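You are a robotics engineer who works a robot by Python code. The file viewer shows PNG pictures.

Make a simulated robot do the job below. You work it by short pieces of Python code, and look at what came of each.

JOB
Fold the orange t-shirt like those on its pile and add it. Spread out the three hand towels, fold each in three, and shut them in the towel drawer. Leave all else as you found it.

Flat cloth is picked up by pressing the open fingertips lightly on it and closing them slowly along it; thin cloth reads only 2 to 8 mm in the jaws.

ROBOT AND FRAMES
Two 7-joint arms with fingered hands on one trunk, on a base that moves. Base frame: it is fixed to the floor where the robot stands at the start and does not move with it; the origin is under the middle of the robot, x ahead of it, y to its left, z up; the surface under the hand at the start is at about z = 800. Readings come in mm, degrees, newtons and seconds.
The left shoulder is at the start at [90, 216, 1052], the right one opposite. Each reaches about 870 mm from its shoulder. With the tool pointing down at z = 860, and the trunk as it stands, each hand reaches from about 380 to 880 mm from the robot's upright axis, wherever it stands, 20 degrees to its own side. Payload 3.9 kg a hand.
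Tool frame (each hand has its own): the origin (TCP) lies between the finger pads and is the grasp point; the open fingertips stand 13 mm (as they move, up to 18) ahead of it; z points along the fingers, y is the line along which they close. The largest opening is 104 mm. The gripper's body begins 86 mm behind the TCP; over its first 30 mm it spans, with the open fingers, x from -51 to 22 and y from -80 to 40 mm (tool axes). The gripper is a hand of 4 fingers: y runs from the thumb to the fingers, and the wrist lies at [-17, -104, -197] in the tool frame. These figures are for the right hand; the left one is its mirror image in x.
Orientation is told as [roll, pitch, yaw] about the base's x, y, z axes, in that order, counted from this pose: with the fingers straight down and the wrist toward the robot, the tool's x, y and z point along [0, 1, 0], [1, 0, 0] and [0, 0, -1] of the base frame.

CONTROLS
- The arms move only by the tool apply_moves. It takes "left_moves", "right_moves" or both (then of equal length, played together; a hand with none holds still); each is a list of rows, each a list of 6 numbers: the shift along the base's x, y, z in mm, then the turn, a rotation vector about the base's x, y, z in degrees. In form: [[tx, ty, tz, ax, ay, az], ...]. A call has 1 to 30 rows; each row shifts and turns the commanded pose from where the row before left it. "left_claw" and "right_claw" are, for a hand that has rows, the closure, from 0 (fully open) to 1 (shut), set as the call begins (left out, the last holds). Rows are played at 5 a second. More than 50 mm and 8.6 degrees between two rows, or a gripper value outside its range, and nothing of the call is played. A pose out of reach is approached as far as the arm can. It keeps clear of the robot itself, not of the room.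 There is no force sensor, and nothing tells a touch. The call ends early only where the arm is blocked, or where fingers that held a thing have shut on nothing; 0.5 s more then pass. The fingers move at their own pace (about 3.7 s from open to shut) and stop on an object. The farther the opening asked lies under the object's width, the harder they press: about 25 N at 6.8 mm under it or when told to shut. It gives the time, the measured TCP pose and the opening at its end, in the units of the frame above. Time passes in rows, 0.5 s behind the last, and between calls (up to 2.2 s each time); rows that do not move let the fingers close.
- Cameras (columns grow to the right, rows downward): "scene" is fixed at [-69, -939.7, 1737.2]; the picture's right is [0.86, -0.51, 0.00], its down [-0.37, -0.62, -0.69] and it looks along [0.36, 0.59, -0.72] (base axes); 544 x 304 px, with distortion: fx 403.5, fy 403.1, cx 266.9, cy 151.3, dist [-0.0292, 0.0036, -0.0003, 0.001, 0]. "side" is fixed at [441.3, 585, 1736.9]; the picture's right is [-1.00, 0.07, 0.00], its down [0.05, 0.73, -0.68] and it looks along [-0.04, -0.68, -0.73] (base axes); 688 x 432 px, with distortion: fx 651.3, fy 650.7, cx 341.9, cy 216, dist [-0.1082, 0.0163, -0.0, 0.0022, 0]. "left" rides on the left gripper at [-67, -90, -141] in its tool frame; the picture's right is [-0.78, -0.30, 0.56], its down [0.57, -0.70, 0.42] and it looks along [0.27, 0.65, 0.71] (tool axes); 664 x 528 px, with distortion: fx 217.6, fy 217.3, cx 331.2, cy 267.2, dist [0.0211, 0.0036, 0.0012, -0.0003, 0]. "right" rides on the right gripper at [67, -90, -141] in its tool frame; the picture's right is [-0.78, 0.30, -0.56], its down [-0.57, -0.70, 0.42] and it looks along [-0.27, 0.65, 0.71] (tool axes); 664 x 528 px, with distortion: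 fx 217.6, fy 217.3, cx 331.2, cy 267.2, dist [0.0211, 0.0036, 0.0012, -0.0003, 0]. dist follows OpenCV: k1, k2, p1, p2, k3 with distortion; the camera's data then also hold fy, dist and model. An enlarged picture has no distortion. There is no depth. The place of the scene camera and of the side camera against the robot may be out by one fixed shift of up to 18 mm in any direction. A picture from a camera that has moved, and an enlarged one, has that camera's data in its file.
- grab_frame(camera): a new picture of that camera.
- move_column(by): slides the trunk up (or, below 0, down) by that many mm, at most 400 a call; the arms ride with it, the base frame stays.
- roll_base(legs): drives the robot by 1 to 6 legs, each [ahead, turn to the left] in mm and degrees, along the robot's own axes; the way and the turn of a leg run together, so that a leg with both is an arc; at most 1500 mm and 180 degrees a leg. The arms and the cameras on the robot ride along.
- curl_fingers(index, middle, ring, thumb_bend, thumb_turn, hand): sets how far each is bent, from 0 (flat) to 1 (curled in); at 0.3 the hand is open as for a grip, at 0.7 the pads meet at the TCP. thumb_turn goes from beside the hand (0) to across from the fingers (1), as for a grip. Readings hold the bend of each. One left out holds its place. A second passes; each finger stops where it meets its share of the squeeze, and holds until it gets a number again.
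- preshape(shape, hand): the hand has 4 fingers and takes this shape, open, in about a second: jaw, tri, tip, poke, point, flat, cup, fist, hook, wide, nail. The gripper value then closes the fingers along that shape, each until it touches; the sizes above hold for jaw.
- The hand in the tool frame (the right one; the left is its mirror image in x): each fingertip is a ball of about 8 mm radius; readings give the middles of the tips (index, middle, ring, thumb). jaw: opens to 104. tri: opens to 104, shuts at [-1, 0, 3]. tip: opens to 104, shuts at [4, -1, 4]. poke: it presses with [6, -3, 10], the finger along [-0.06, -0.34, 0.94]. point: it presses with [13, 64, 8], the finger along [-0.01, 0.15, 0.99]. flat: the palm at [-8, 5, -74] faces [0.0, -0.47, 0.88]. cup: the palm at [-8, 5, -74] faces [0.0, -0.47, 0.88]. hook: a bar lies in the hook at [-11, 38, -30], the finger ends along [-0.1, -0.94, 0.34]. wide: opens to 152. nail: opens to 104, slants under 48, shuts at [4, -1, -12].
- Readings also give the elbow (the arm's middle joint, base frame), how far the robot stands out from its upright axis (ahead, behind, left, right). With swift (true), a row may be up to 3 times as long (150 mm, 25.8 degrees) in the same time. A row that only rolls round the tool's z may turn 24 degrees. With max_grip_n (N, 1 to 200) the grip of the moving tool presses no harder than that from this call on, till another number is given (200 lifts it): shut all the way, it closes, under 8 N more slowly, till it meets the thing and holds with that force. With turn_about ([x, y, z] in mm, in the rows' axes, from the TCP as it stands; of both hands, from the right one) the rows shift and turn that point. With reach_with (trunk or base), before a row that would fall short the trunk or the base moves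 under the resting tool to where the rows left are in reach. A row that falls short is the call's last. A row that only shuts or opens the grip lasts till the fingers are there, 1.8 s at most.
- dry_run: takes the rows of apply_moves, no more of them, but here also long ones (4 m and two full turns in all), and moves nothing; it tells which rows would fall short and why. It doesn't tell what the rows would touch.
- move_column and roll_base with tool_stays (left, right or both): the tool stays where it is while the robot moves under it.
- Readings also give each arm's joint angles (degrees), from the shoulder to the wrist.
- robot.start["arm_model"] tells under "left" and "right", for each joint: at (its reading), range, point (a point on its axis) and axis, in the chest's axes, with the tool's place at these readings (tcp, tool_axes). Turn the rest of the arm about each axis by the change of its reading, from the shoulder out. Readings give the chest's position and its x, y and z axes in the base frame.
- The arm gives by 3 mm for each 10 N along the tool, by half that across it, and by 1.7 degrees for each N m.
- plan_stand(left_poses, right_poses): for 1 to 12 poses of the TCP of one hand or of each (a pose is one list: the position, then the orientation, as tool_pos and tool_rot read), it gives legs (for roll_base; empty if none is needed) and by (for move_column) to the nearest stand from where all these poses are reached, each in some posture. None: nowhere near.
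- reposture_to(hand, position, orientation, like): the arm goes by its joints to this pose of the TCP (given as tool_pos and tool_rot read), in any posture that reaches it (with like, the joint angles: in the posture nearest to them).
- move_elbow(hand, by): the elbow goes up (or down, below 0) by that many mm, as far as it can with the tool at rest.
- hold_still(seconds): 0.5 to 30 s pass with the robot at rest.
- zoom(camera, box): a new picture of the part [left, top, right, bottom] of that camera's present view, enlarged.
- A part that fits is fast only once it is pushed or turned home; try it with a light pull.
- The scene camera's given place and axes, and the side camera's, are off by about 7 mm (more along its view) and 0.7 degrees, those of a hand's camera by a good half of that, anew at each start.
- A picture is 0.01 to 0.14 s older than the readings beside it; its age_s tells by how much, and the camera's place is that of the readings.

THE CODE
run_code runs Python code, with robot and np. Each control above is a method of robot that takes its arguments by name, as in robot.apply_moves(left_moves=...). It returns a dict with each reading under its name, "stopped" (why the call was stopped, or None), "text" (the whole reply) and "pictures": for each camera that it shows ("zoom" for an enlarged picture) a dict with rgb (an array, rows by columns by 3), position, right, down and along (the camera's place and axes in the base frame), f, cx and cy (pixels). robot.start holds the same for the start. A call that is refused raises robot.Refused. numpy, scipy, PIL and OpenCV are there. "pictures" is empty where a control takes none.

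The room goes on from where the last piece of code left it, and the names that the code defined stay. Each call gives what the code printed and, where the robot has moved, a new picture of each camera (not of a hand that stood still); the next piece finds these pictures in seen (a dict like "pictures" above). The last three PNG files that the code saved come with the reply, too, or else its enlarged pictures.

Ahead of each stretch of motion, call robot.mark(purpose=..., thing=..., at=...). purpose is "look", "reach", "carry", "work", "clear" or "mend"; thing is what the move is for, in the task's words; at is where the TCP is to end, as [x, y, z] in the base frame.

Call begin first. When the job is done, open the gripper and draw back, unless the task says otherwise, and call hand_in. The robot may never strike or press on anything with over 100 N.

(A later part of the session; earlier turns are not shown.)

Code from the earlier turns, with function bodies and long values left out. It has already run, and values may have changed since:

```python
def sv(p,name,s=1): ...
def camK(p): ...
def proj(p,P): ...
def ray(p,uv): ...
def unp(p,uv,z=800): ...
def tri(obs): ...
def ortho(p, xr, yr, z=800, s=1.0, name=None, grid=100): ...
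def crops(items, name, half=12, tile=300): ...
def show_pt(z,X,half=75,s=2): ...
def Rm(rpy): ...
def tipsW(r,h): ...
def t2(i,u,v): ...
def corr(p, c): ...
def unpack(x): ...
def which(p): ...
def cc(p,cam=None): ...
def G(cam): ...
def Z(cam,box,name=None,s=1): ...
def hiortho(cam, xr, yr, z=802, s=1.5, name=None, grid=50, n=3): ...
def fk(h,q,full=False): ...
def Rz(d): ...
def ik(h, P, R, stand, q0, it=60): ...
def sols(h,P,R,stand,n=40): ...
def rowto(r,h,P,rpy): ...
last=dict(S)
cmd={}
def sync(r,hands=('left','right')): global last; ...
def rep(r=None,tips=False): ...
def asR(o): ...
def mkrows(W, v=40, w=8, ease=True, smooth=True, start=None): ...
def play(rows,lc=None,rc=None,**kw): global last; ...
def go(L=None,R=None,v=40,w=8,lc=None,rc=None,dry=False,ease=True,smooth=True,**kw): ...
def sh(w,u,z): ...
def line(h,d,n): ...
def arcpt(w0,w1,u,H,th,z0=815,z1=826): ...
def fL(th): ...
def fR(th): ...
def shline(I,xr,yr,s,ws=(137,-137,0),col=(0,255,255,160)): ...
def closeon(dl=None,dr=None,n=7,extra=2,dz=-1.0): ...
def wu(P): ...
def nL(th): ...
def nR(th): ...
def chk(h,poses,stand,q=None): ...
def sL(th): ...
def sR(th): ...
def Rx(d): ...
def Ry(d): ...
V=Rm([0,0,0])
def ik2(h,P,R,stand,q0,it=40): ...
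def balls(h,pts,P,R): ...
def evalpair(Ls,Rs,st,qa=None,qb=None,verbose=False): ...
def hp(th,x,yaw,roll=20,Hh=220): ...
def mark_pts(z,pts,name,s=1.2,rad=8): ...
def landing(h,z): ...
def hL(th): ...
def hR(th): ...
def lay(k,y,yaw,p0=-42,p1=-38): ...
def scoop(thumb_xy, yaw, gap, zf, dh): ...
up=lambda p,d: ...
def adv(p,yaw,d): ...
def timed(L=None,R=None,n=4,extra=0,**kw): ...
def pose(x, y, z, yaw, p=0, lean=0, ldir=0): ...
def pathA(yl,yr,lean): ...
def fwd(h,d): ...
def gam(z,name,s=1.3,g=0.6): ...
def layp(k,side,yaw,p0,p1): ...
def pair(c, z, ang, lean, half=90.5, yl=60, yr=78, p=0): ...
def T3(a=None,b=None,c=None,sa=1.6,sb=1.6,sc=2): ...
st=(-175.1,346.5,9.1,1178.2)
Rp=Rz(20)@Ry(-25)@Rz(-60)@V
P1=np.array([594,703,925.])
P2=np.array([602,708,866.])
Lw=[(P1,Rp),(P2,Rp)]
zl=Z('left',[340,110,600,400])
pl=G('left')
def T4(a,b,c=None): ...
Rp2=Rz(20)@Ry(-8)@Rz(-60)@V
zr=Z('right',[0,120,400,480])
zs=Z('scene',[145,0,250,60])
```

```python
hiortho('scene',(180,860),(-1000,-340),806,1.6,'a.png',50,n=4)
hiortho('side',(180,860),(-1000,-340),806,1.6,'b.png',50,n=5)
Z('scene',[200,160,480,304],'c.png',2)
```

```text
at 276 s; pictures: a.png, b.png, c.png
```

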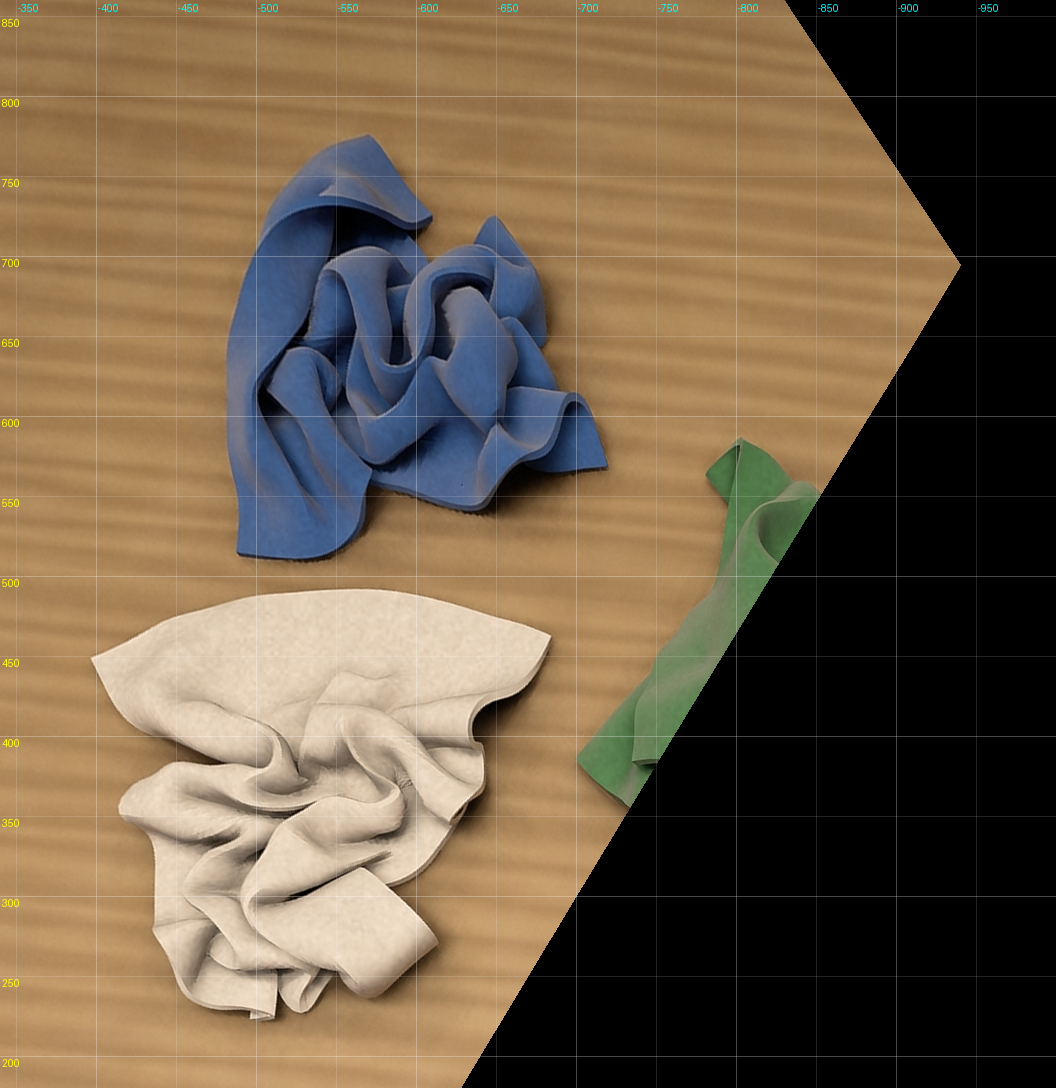

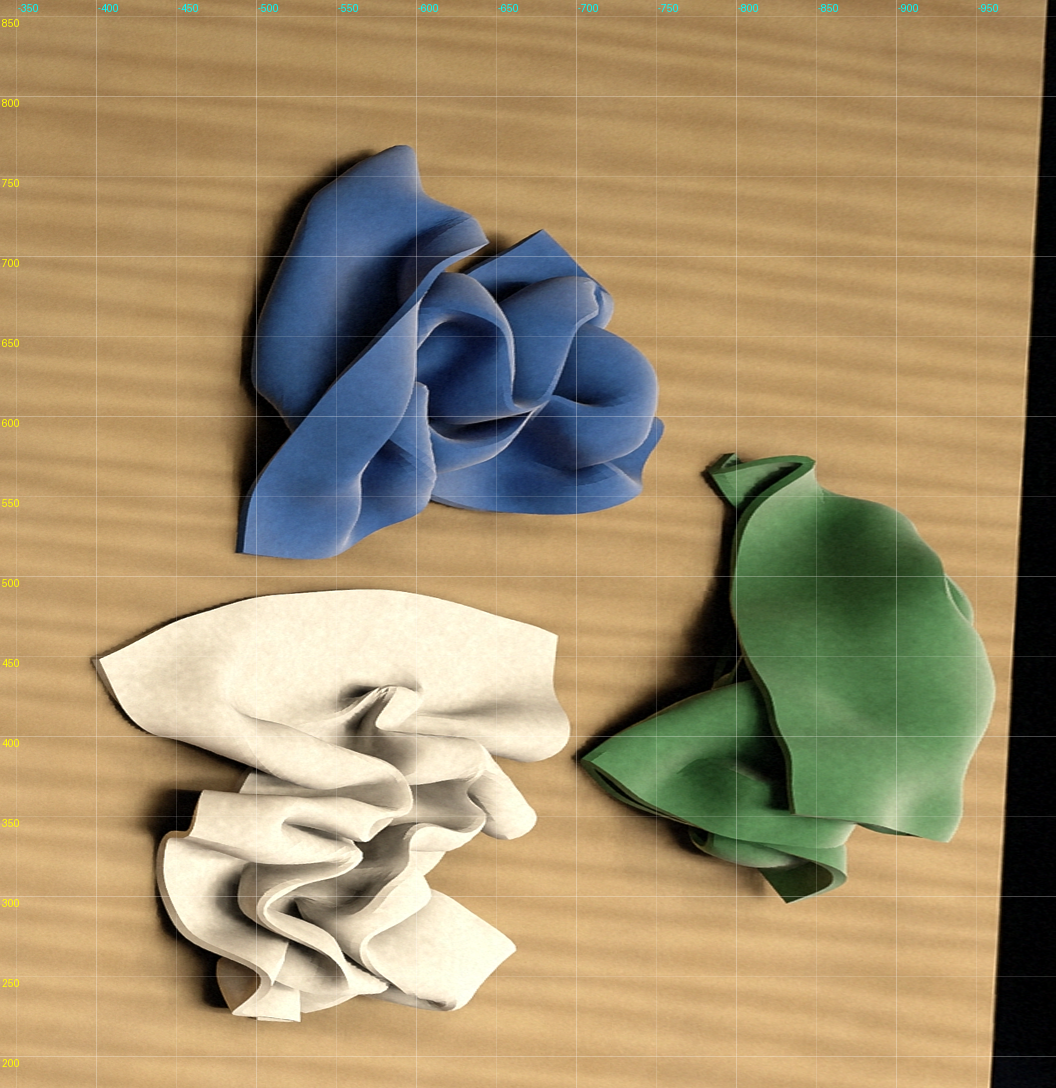

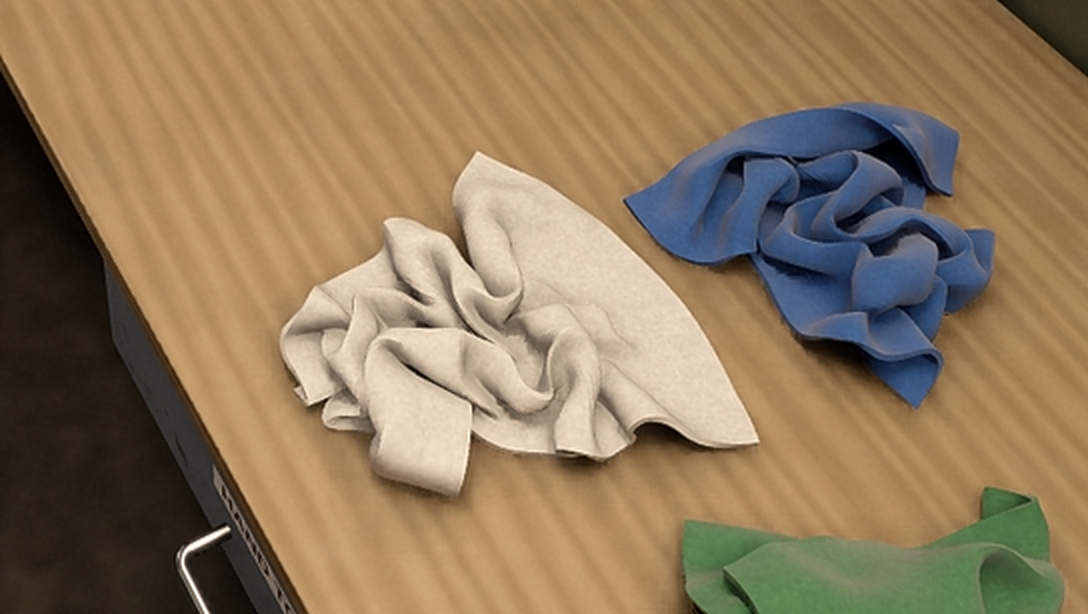

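```python
ps=G('scene'); pd=G('side')
def OT(a,b,xr1=860,yr1=-340,s=1.6,z=806):
    # pixel in scene ortho, pixel in side ortho -> 3D
    A=np.array([xr1-a[1]/s,yr1-a[0]/s,z]);B=np.array([xr1-b[1]/s,yr1-b[0]/s,z])
    return tri([(ps,proj(ps,A)[0]),(pd,proj(pd,B)[0])])
print('W1',OT((91,658),(95,657)),'W2',OT((551,636),(557,636)),'W3',OT((438,943),(516,948)),'W4',OT((250,1018),(257,1020)))
print('B1',OT((237,553),(236,552)),'B2',OT((432,217),(489,243)),'Bx',OT((369,135),(405,146)),'B3',OT((494,216),(542,230)),'B4',OT((607,467),(640,492)))
print('G3',OT((577,760),(579,760)),'G2',OT((706,473),(706,471)),'Gx',OT((741,438),(810,458)),'G1',OT((633,762),(790,812)))
Z('side',[225,20,375,110],'a.png',1.6); Z('side',[140,70,290,170],'b.png',1.6); Z('scene',[360,255,490,304],'c.png',2)
```

```text
W1 (array([ 448.7, -397.7,  807.3]), [0.7, 0.7]) W2 (array([ 461.9, -685.1,  808.1]), [0.6, 0.6]) W3 (array([ 266.9, -624.2,  832.2]), [5.9, 5.9]) W4 (array([ 223. , -497.6,  808.7]), [0.1, 0.1])
B1 (array([ 514.9, -488. ,  805.6]), [0.2, 0.2]) B2 (array([ 703. , -617.8,  828.5]), [1.6, 1.6]) Bx (array([ 763.6, -576. ,  819.5]), [0.3, 0.3]) B3 (array([ 710.4, -654.3,  823.8]), [0.6, 0.6]) B4 (array([ 553.7, -722.4,  821.1]), [3.5, 3.5])
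G3 (array([ 384.9, -700.9,  806.8]), [0.2, 0.2]) G2 (array([ 565.2, -781.3,  805.7]), [0.6, 0.6]) Gx (array([ 569.3, -806.9,  831.3]), [0.8, 0.8]) G1 (array([ 356.8, -748. ,  862.4]), [0.7, 0.7])
at 276 s; pictures: a.png, b.png, c.png
```

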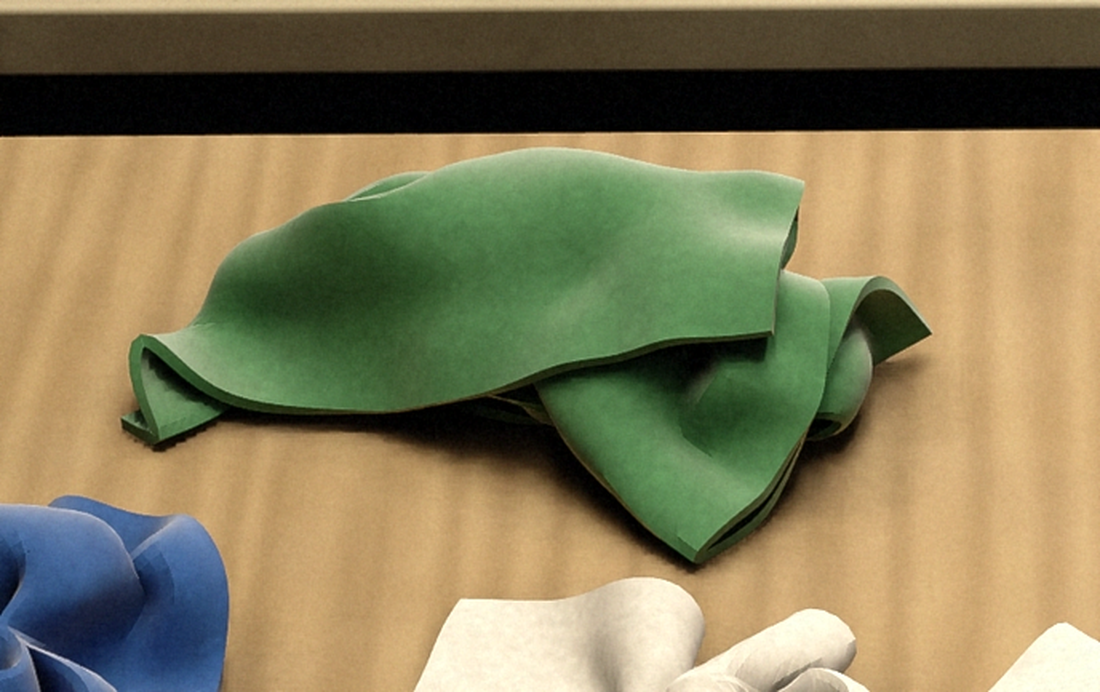

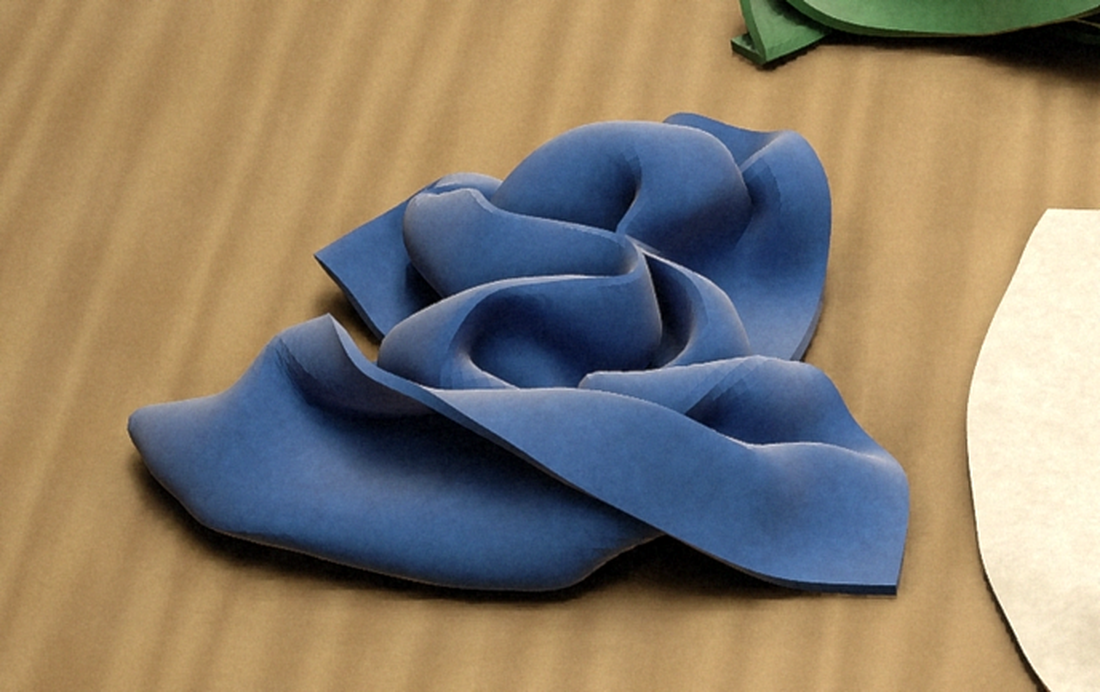

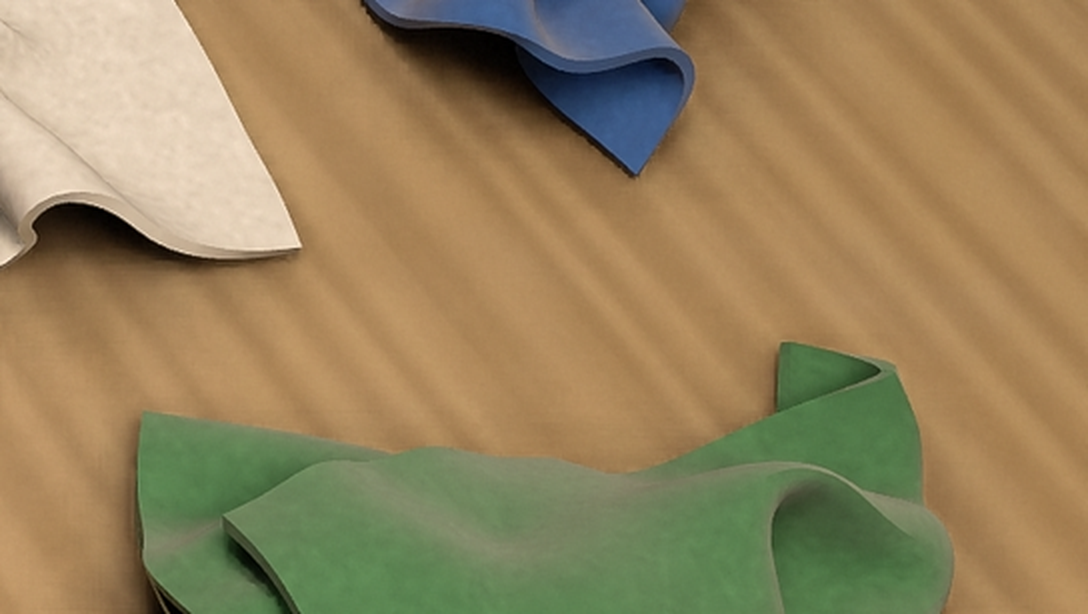

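```python
ZT={'left':803.,'right':797.}
def stand():
    b=last['robot x, y, heading']; return (b[0],b[1],b[2],last['chest position'][2])
def rel(x,y,z,yaw,p=0):
    s=stand(); P=Rz(s[2])@np.array([x,y,0.])+[s[0],s[1],z]; return (P,Rz(s[2])@Ry(p)@Rz(yaw)@V)
def epinch(h,E,yaw,gap=36,out=6,dh=2.5,press=2,z0=0):
    return scoop(adv(E,yaw,out-(gap+16)),yaw,gap,ZT[h]+z0+8-press,dh)
def drive(x,y,hd,rev=False):
    s=stand(); d=np.hypot(x-s[0],y-s[1]); a=np.degrees(np.arctan2(y-s[1],x-s[0]))+(180 if rev else 0)
    w=lambda t:(t+180)%360-180
    legs=[[0,w(a-s[2])],[-d if rev else d,0],[0,w(hd-a)]]; legs=[[round(float(p),1),round(float(q),1)] for p,q in legs if abs(p)>1 or abs(q)>0.7]
    r=robot.roll_base(legs=legs); sync(r); print(legs,r['stopped']); return r
EL=epinch('left',(465,-428),5); ER=epinch('right',(473,-652),0)
for st in [(-130,-545,-3,1178),(-170,-545,-3,1178)]:
    print(evalpair([up(EL,150),EL],[up(ER,150),ER],st,verbose=True)[:2])
TL=rel(540,125,1000,0,-5); TR=rel(540,-115,1000,3,-5)
_=go(L=[TL],R=[TR],dry=True)
```

```text
L [ 445 -430  964] [ 53  63 -57 124  43 -83  79] e0 elz1128 | R [ 453 -652  958] [ 57  52 -60 116  42 -80  71] e0 elz1112 | m20 clr21
 L [ 445 -430  814] [ 40  54 -66 112  23 -71  82] e0 elz1055 | R [ 453 -652  808] [ 45  44 -67 104  24 -68  73] e0 elz1040 | m32 clr21
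(np.float64(20.02213570921043), np.float64(21.224269959693245))
 L [ 445 -430  964] [ 56  59 -58 115  44 -81  75] e0 elz1126 | R [ 453 -652  958] [ 60  48 -60 107  43 -78  66] e0 elz1112 | m29 clr21
 L [ 445 -430  814] [ 44  51 -65 103  26 -68  78] e0 elz1055 | R [ 453 -652  808] [ 48  40 -67  95  27 -65  69] e0 elz1042 | m41 clr21
(np.float64(28.96320260767733), np.float64(21.224269959693245))
6 rows: every row is in reach
left fingertips at the last pose, as now bent (base frame): [[355.0, 550.0, 998.0], [351.0, 569.0, 998.0], [349.0, 589.0, 1002.0], [323.0, 552.0, 996.0]]
right fingertips at the last pose, as now bent (base frame): [[399.0, 332.0, 998.0], [404.0, 313.0, 998.0], [408.0, 293.0, 1002.0], [352.0, 312.0, 994.0]]
at 276 s; pictures: scene, side
```

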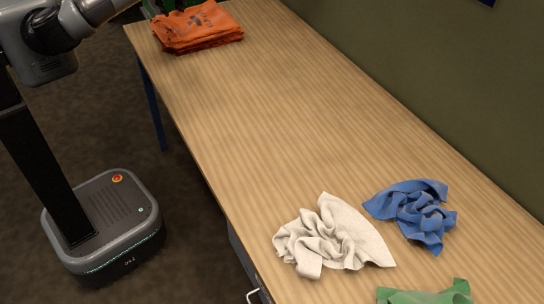

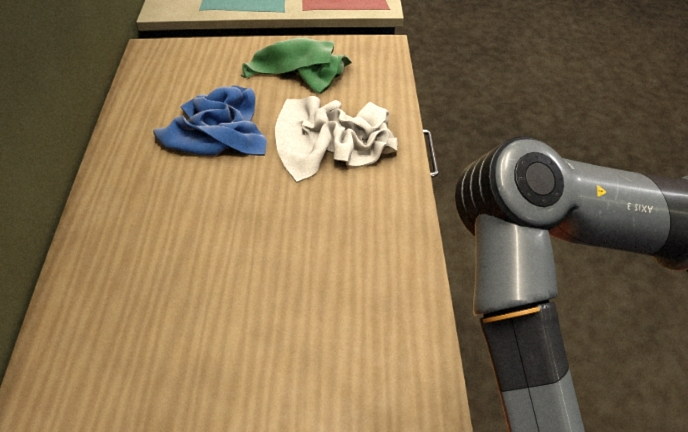

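```python
robot.mark(purpose='reach',thing='white hand towel',at=EL[0].round().tolist())
go(L=[TL],R=[TR],lc=1-36/104,rc=1-36/104)
drive(-170,-545,-3); rep()
go(L=[up(EL,75)],R=[up(ER,80)],v=35); rep(tips=True)
LL=landing('left',808);LR=landing('right',808)
pl=G('left');pr=G('right')
ortho(pl,(340,540),(-720,-360),807,2.8,'a.png',20); ortho(pr,(340,540),(-720,-360),807,2.8,'b.png',20); print(LL.round(),LR.round())
```

```text
[[0.0, -98.8], [891.5, 0.0], [0.0, 86.7]] None
t 290.2 stopped None base [-135.0, -555.6, 0.3] chest [-133.1, -551.7, 1178.0]
  left [404.9, -423.6, 1000.9] [0.1, -5.0, 0.4] gap 32.0 q [48, 64, -51, 134, 38, -84, 75] el [122, -104, 1120]
  right [407.4, -663.4, 999.3] [-0.1, -4.9, 3.4] gap 35.0 q [106, 76, -112, 135, 45, -57, 97] el [130, -977, 1306]
t 291.8 stopped None base [-135.0, -555.6, 0.3] chest [-133.5, -550.9, 1178.9]
  left [444.8, -429.0, 888.4] [0.0, 1.6, 5.2] gap 32.0 q [46, 53, -60, 116, 31, -78, 76] el [139, -138, 1075]
     bend [0.56, 0.56, 0.56, 0.58, 1.0] tips [[-8.8, 26.3, 4.1], [11.2, 26.7, 4.0], [31.6, 26.6, 0.2], [1.3, -26.0, 2.8]] cmd [ 445.1 -429.7  888.8]
  right [453.1, -651.3, 887.9] [0.0, 1.4, 0.0] gap 35.0 q [94, 59, -114, 116, 43, -51, 101] el [192, -930, 1256]
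     bend [0.57, 0.56, 0.56, 0.57, 1.0] tips [[8.9, 25.7, 4.4], [-10.9, 26.1, 3.8], [-32.5, 25.5, -0.1], [-1.6, -25.6, 2.4]] cmd [ 453.1 -652.   887.8]
[[ 472. -435.  808.]
 [ 470. -415.  808.]
 [ 468. -395.  808.]
 [ 419. -430.  808.]] [[ 479. -642.  808.]
 [ 479. -662.  808.]
 [ 479. -684.  808.]
 [ 427. -653.  808.]]
at 292 s; pictures: scene, right, left, side, a.png, b.png
```

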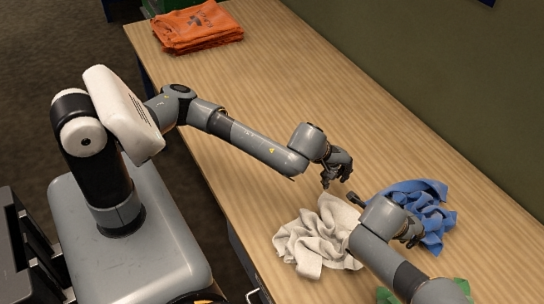

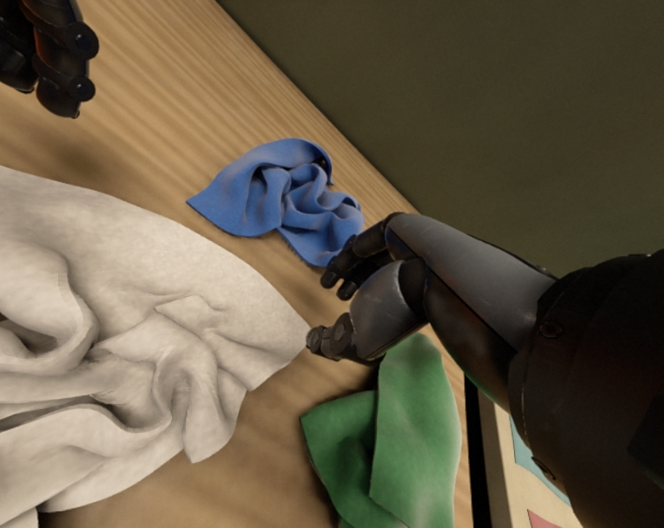

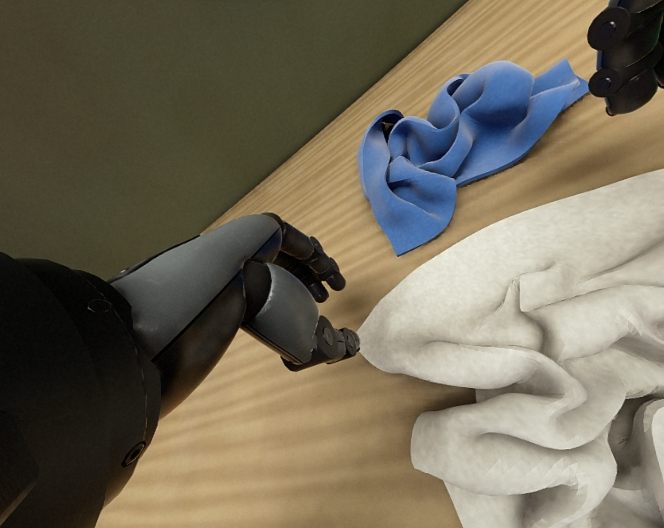

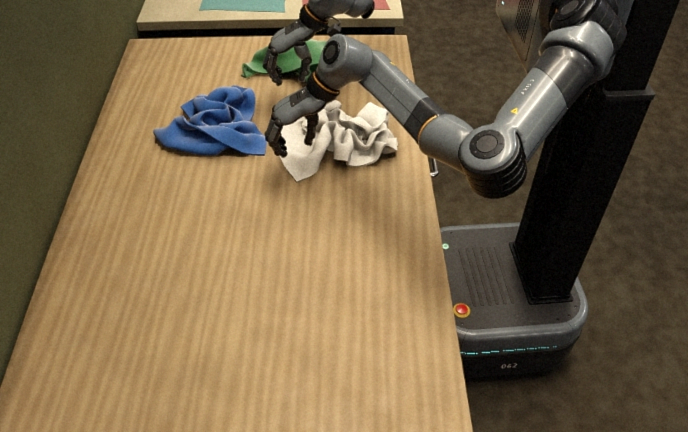

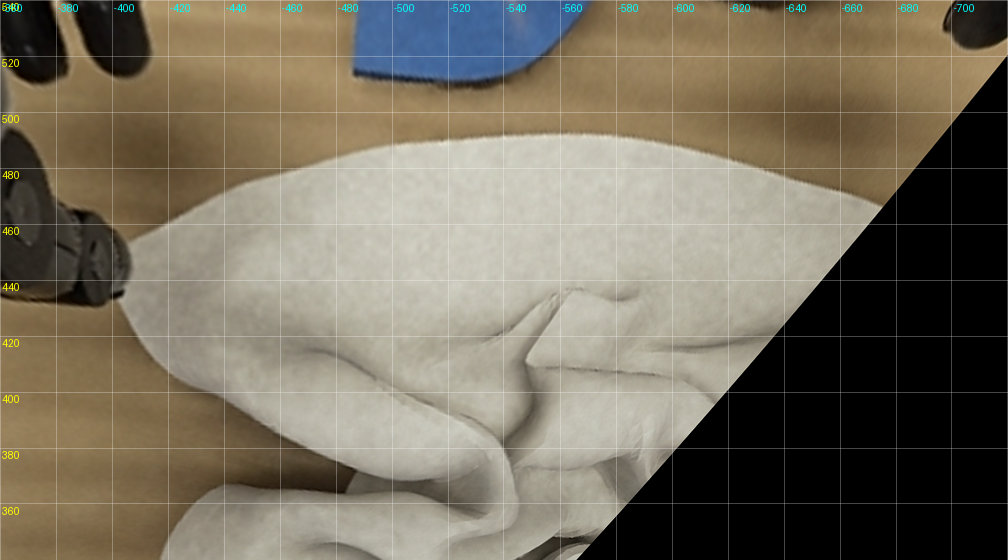

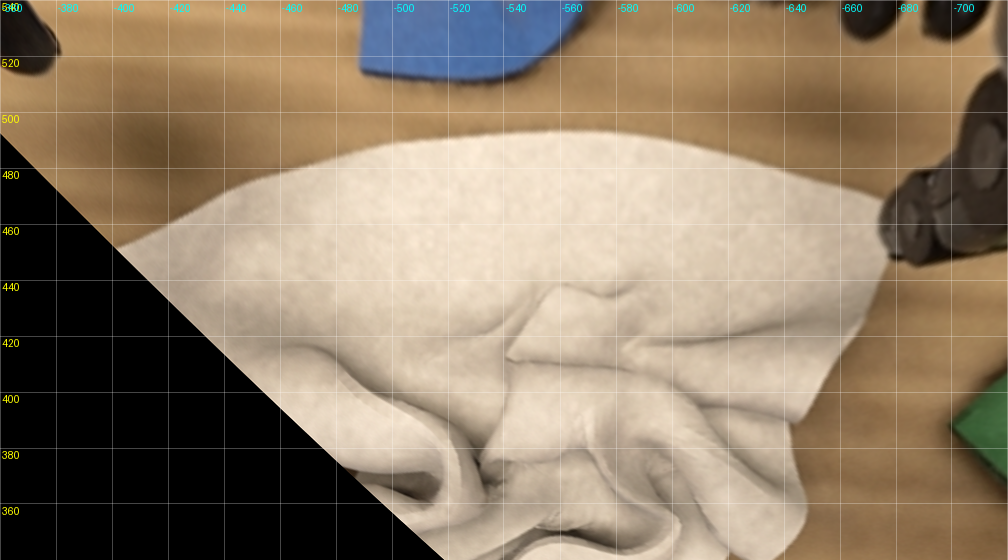

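```python
EL=(EL[0]+[4,0,0],EL[1]); ER=(ER[0]+[4,0,0],ER[1])
go(L=[up(EL,20),EL],R=[up(ER,20),ER],v=18); rep(tips=True)
print(tipsW(last,'left').round(1),tipsW(last,'right').round(1))
Z('left',[270,230,430,380],'a.png',1.2); Z('right',[240,230,400,380],'b.png',1.2)
```

```text
t 293.5 stopped None base [-135.0, -555.6, 0.3] chest [-134.9, -550.9, 1178.6]
  left [449.1, -429.9, 817.2] [-0.1, 1.4, 5.2] gap 33.8 q [42, 49, -65, 108, 24, -71, 78] el [131, -150, 1045]
     bend [0.56, 0.56, 0.56, 0.57, 1.0] tips [[-8.8, 26.3, 4.1], [11.2, 26.7, 4.0], [31.6, 26.6, 0.2], [1.3, -26.0, 2.8]] cmd [ 449.1 -429.7  813.8]
  right [457.6, -651.3, 813.4] [0.1, 1.3, 0.1] gap 36.2 q [85, 53, -115, 107, 34, -48, 106] el [208, -917, 1208]
     bend [0.57, 0.56, 0.56, 0.56, 1.0] tips [[9.3, 25.7, 4.2], [-10.9, 26.1, 3.8], [-32.5, 25.5, -0.1], [-1.1, -26.2, 3.1]] cmd [ 457.1 -652.   807.8]
[[ 476.  -436.3  812.5]
 [ 474.6 -416.3  812.5]
 [ 472.7 -396.   816.3]
 [ 423.  -431.   815. ]] [[ 483.2 -641.9  808.6]
 [ 483.6 -662.1  809. ]
 [ 483.2 -683.8  812.9]
 [ 431.3 -652.4  810.9]]
at 294 s; pictures: scene, right, left, side, a.png, b.png
```

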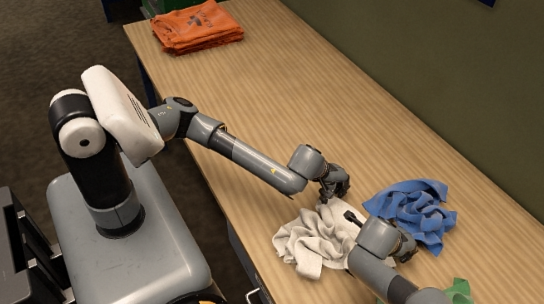

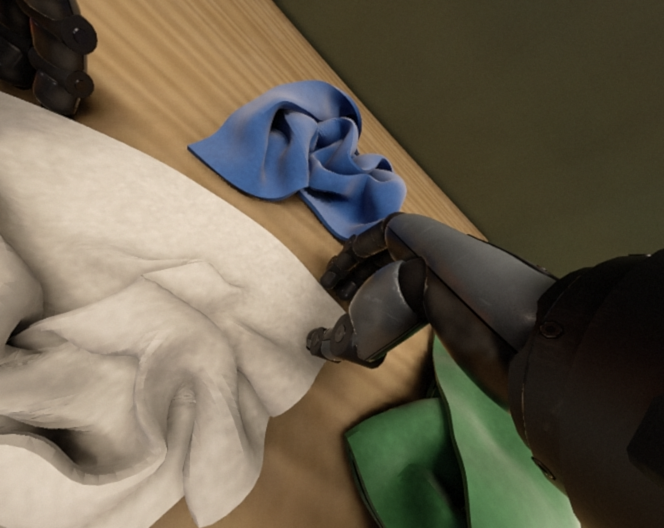

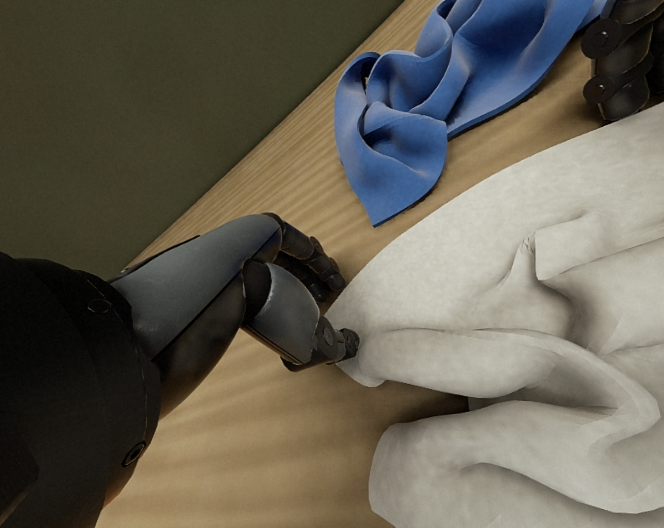

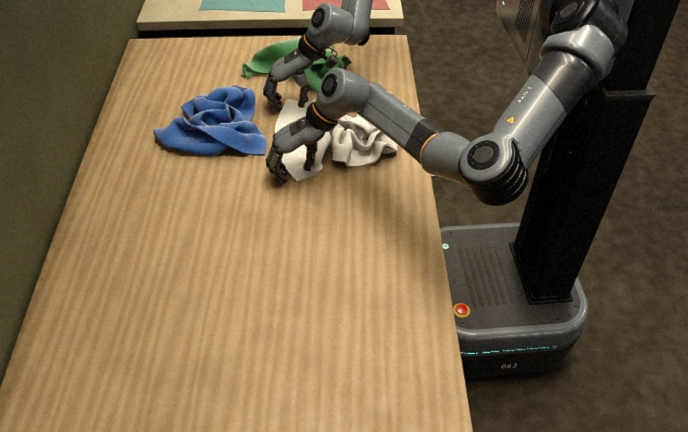

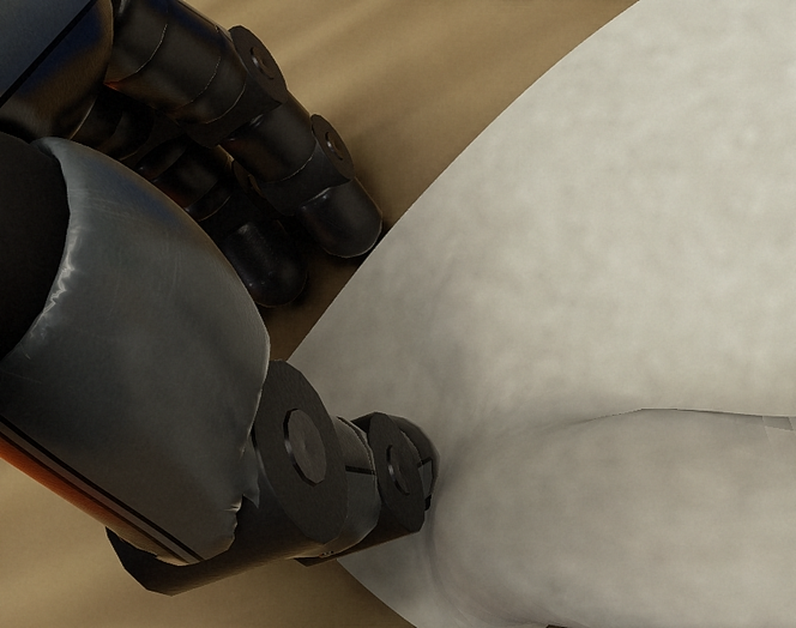

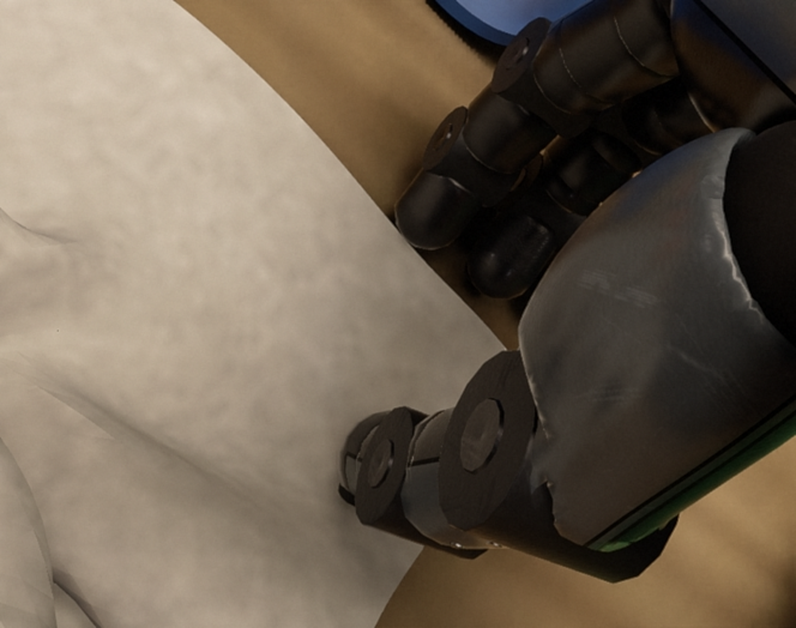

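```python
rows={'left':np.r_[line('left',fwd('left',-8),6),np.zeros((2,6))],'right':np.r_[line('right',fwd('right',-8)+[0,0,1.5],6),np.zeros((2,6))]}
play(rows,lc=1,rc=1); rep(tips=True)
robot.mark(purpose='carry',thing='white hand towel: lift it to spread it',at=[400,-430,1100])
go(L=[(cmd['left'][0]+[0,0,60],None)],R=[(cmd['right'][0]+[0,0,65],None)],v=16); rep(tips=True)
Z('left',[270,230,430,380],'a.png',1.2); Z('right',[240,230,400,380],'b.png',1.2)
```

```text
t 295.6 stopped None base [-135.0, -555.6, 0.3] chest [-135.0, -551.1, 1178.3]
  left [440.6, -431.0, 817.4] [-0.1, 1.5, 5.2] gap 0.0 q [41, 49, -65, 109, 23, -72, 78] el [128, -147, 1044]
     bend [0.7, 0.71, 0.72, 0.66, 1.0] tips [[-7.9, 2.5, 4.0], [11.0, 2.8, 3.6], [28.9, 0.4, 0.5], [0.4, -14.2, 2.2]] cmd [ 441.2 -430.4  813.8]
  right [449.3, -651.3, 813.6] [0.1, 1.3, 0.2] gap 0.0 q [85, 54, -115, 109, 33, -49, 107] el [206, -921, 1208]
     bend [0.71, 0.71, 0.72, 0.63, 1.0] tips [[7.3, 2.5, 3.2], [-10.6, 0.6, 4.7], [-28.7, 0.4, -0.1], [-0.3, -17.5, 3.8]] cmd [ 449.1 -652.   809.3]
t 298.0 stopped None base [-135.0, -555.6, 0.3] chest [-133.0, -551.1, 1175.9]
  left [441.4, -429.9, 873.9] [0.0, 1.5, 5.2] gap 0.0 q [45, 53, -61, 116, 30, -78, 77] el [136, -138, 1066]
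     bend [0.7, 0.71, 0.72, 0.66, 1.0] tips [[-6.4, 3.3, 3.8], [11.0, 3.6, 3.6], [28.9, 0.4, 0.5], [0.0, -14.1, 3.8]] cmd [ 441.2 -430.4  873.8]
  right [449.0, -650.8, 874.4] [0.0, 1.4, 0.0] gap 0.0 q [93, 59, -115, 116, 41, -51, 103] el [194, -930, 1249]
     bend [0.71, 0.71, 0.72, 0.65, 1.0] tips [[7.2, 1.3, 3.2], [-10.3, 3.1, 5.0], [-28.7, 0.4, -0.1], [-1.5, -15.8, 3.3]] cmd [ 449.1 -652.   874.3]
at 298 s; pictures: scene, right, left, side, a.png, b.png
```

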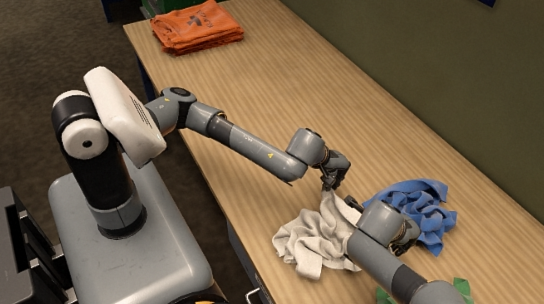

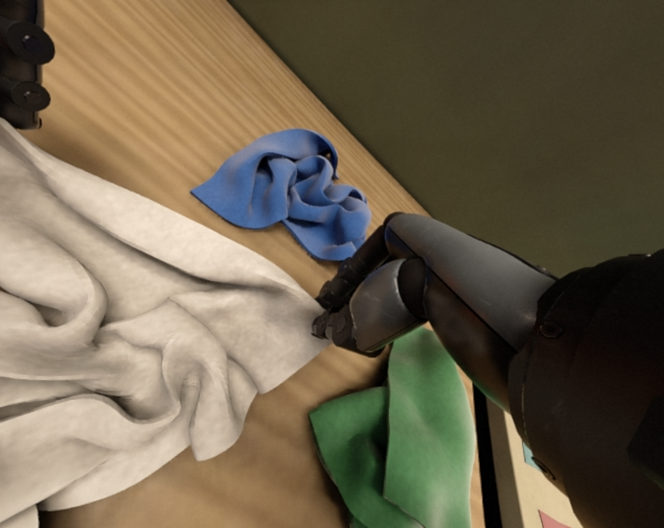

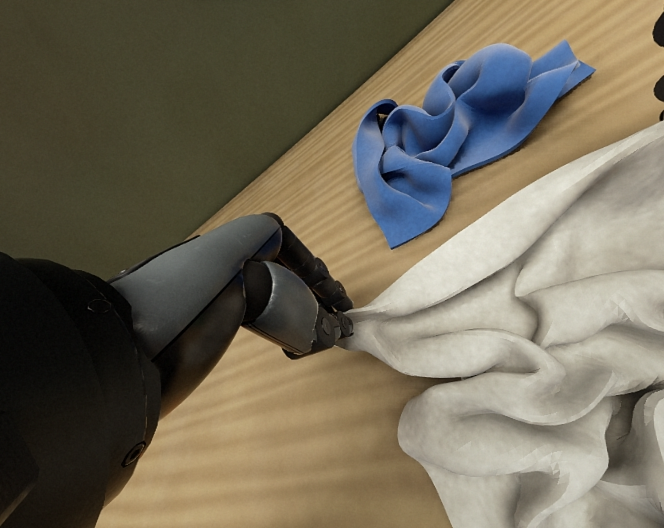

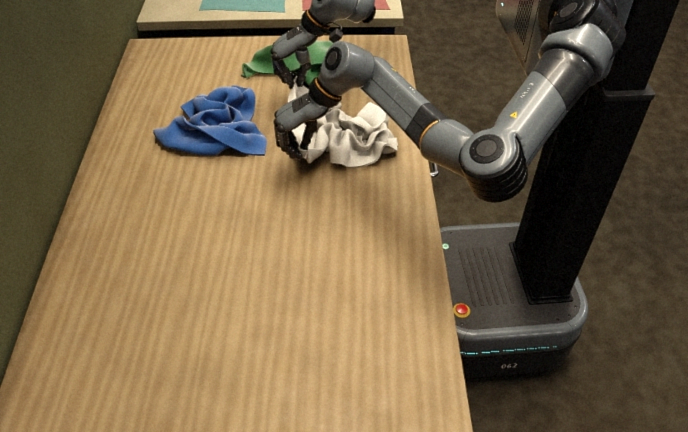

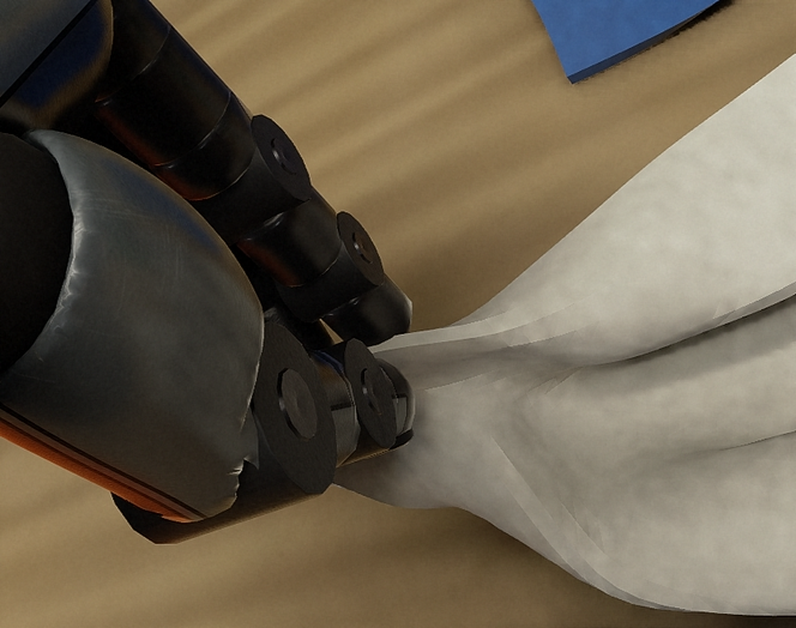

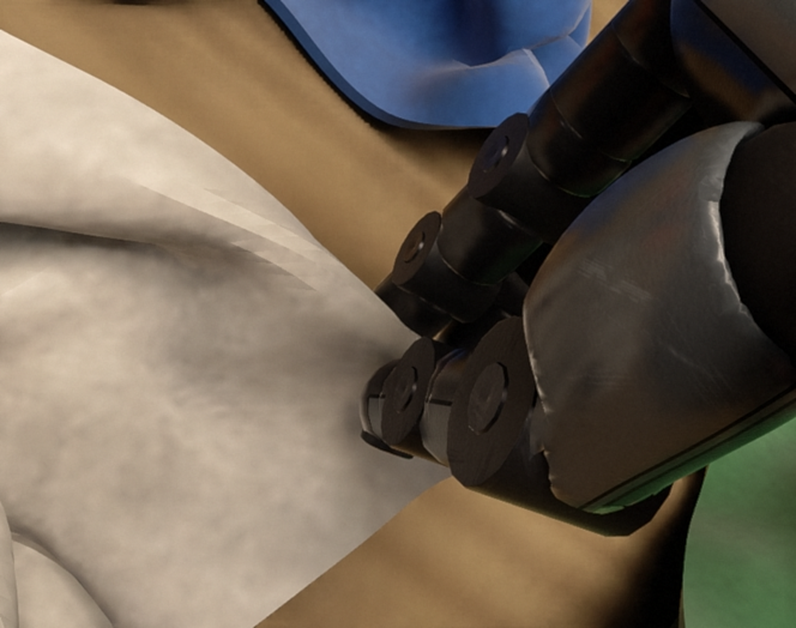

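```python
def tp(x,yc,z,half,p,yl=0,yr=0,ang=0):
    u=Rz(ang)@np.array([0,1.,0]); c=np.array([x,yc,z],float)
    return (c+half*u,Rz(ang)@Ry(p)@Rz(yl)@V),(c-half*u,Rz(ang)@Ry(p)@Rz(yr)@V)
W=[tp(420,-543,1050,114,-15,-8,8),tp(440,-548,1220,116,-38,-10,10),tp(460,-550,1325,116,-48,-10,10)]
print(evalpair([w[0] for w in W],[w[1] for w in W],stand(),last['left_joint angles'],last['right_joint angles'],True)[:2])
_=go(L=[w[0] for w in W],R=[w[1] for w in W],v=35,w=6,dry=True)
```

```text
L [ 420 -429 1050] [ 49  69 -48 136  35 -76  69] e0 elz1137 | R [ 420 -657 1050] [ 53  66 -52 135  33 -79  71] e0 elz1138 | m8 clr60
 L [ 440 -432 1220] [ 58  71 -39 137  29 -76  66] e0 elz1177 | R [ 440 -664 1220] [ 60  69 -41 136  28 -78  66] e0 elz1176 | m7 clr71
 L [ 460 -434 1325] [ 69  68 -37 129  29 -74  61] e0 elz1205 | R [ 460 -666 1325] [ 70  67 -38 129  28 -76  61] e0 elz1206 | m15 clr71
(np.float64(7.366599947630391), np.float64(60.355236961441335))
15 rows: every row is in reach
left fingertips at the last pose, as now bent (base frame): [[464.0, -440.0, 1324.0], [467.0, -423.0, 1327.0], [464.0, -404.0, 1329.0], [454.0, -431.0, 1313.0]]
right fingertips at the last pose, as now bent (base frame): [[462.0, -658.0, 1323.0], [467.0, -675.0, 1325.0], [463.0, -694.0, 1328.0], [452.0, -669.0, 1311.0]]
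at 298 s; pictures: scene, side
```

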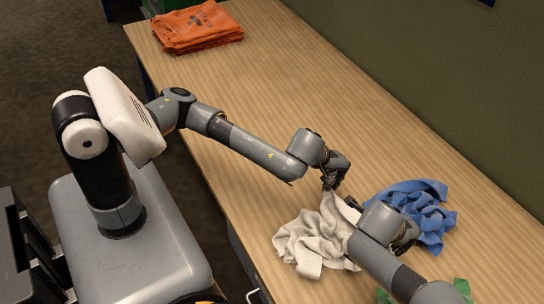

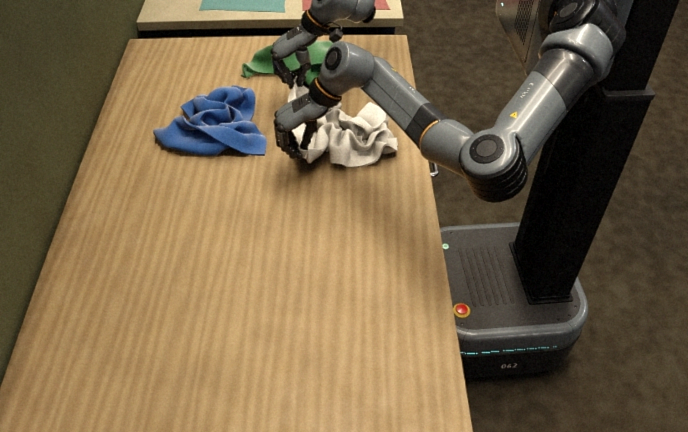

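```python
W=[tp(438,-543,1050,114,-10,-8,8),tp(448,-548,1220,116,-28,-10,10),tp(458,-550,1325,116,-38,-10,10)]
print(evalpair([w[0] for w in W],[w[1] for w in W],stand(),last['left_joint angles'],last['right_joint angles'])[:2])
go(L=[w[0] for w in W],R=[w[1] for w in W],v=35,w=6); rep()
sv(G('scene'),'a.png',2); sv(G('side'),'b.png',1.5)
```

```text
(np.float64(12.987647730217304), np.float64(60.355236961441335))
t 301.3 stopped None base [-135.0, -555.6, 0.3] chest [-133.3, -551.0, 1178.3]
  left [458.3, -433.5, 1324.9] [7.8, -37.3, -12.7] gap 0.0 q [75, 66, -37, 125, 42, -81, 57] el [156, -125, 1225]
  right [457.0, -664.9, 1325.2] [-7.8, -37.5, 12.5] gap 0.0 q [127, 86, -98, 129, 52, -58, 77] el [64, -988, 1359]
at 302 s; pictures: scene, right, left, side, a.png, b.png
```

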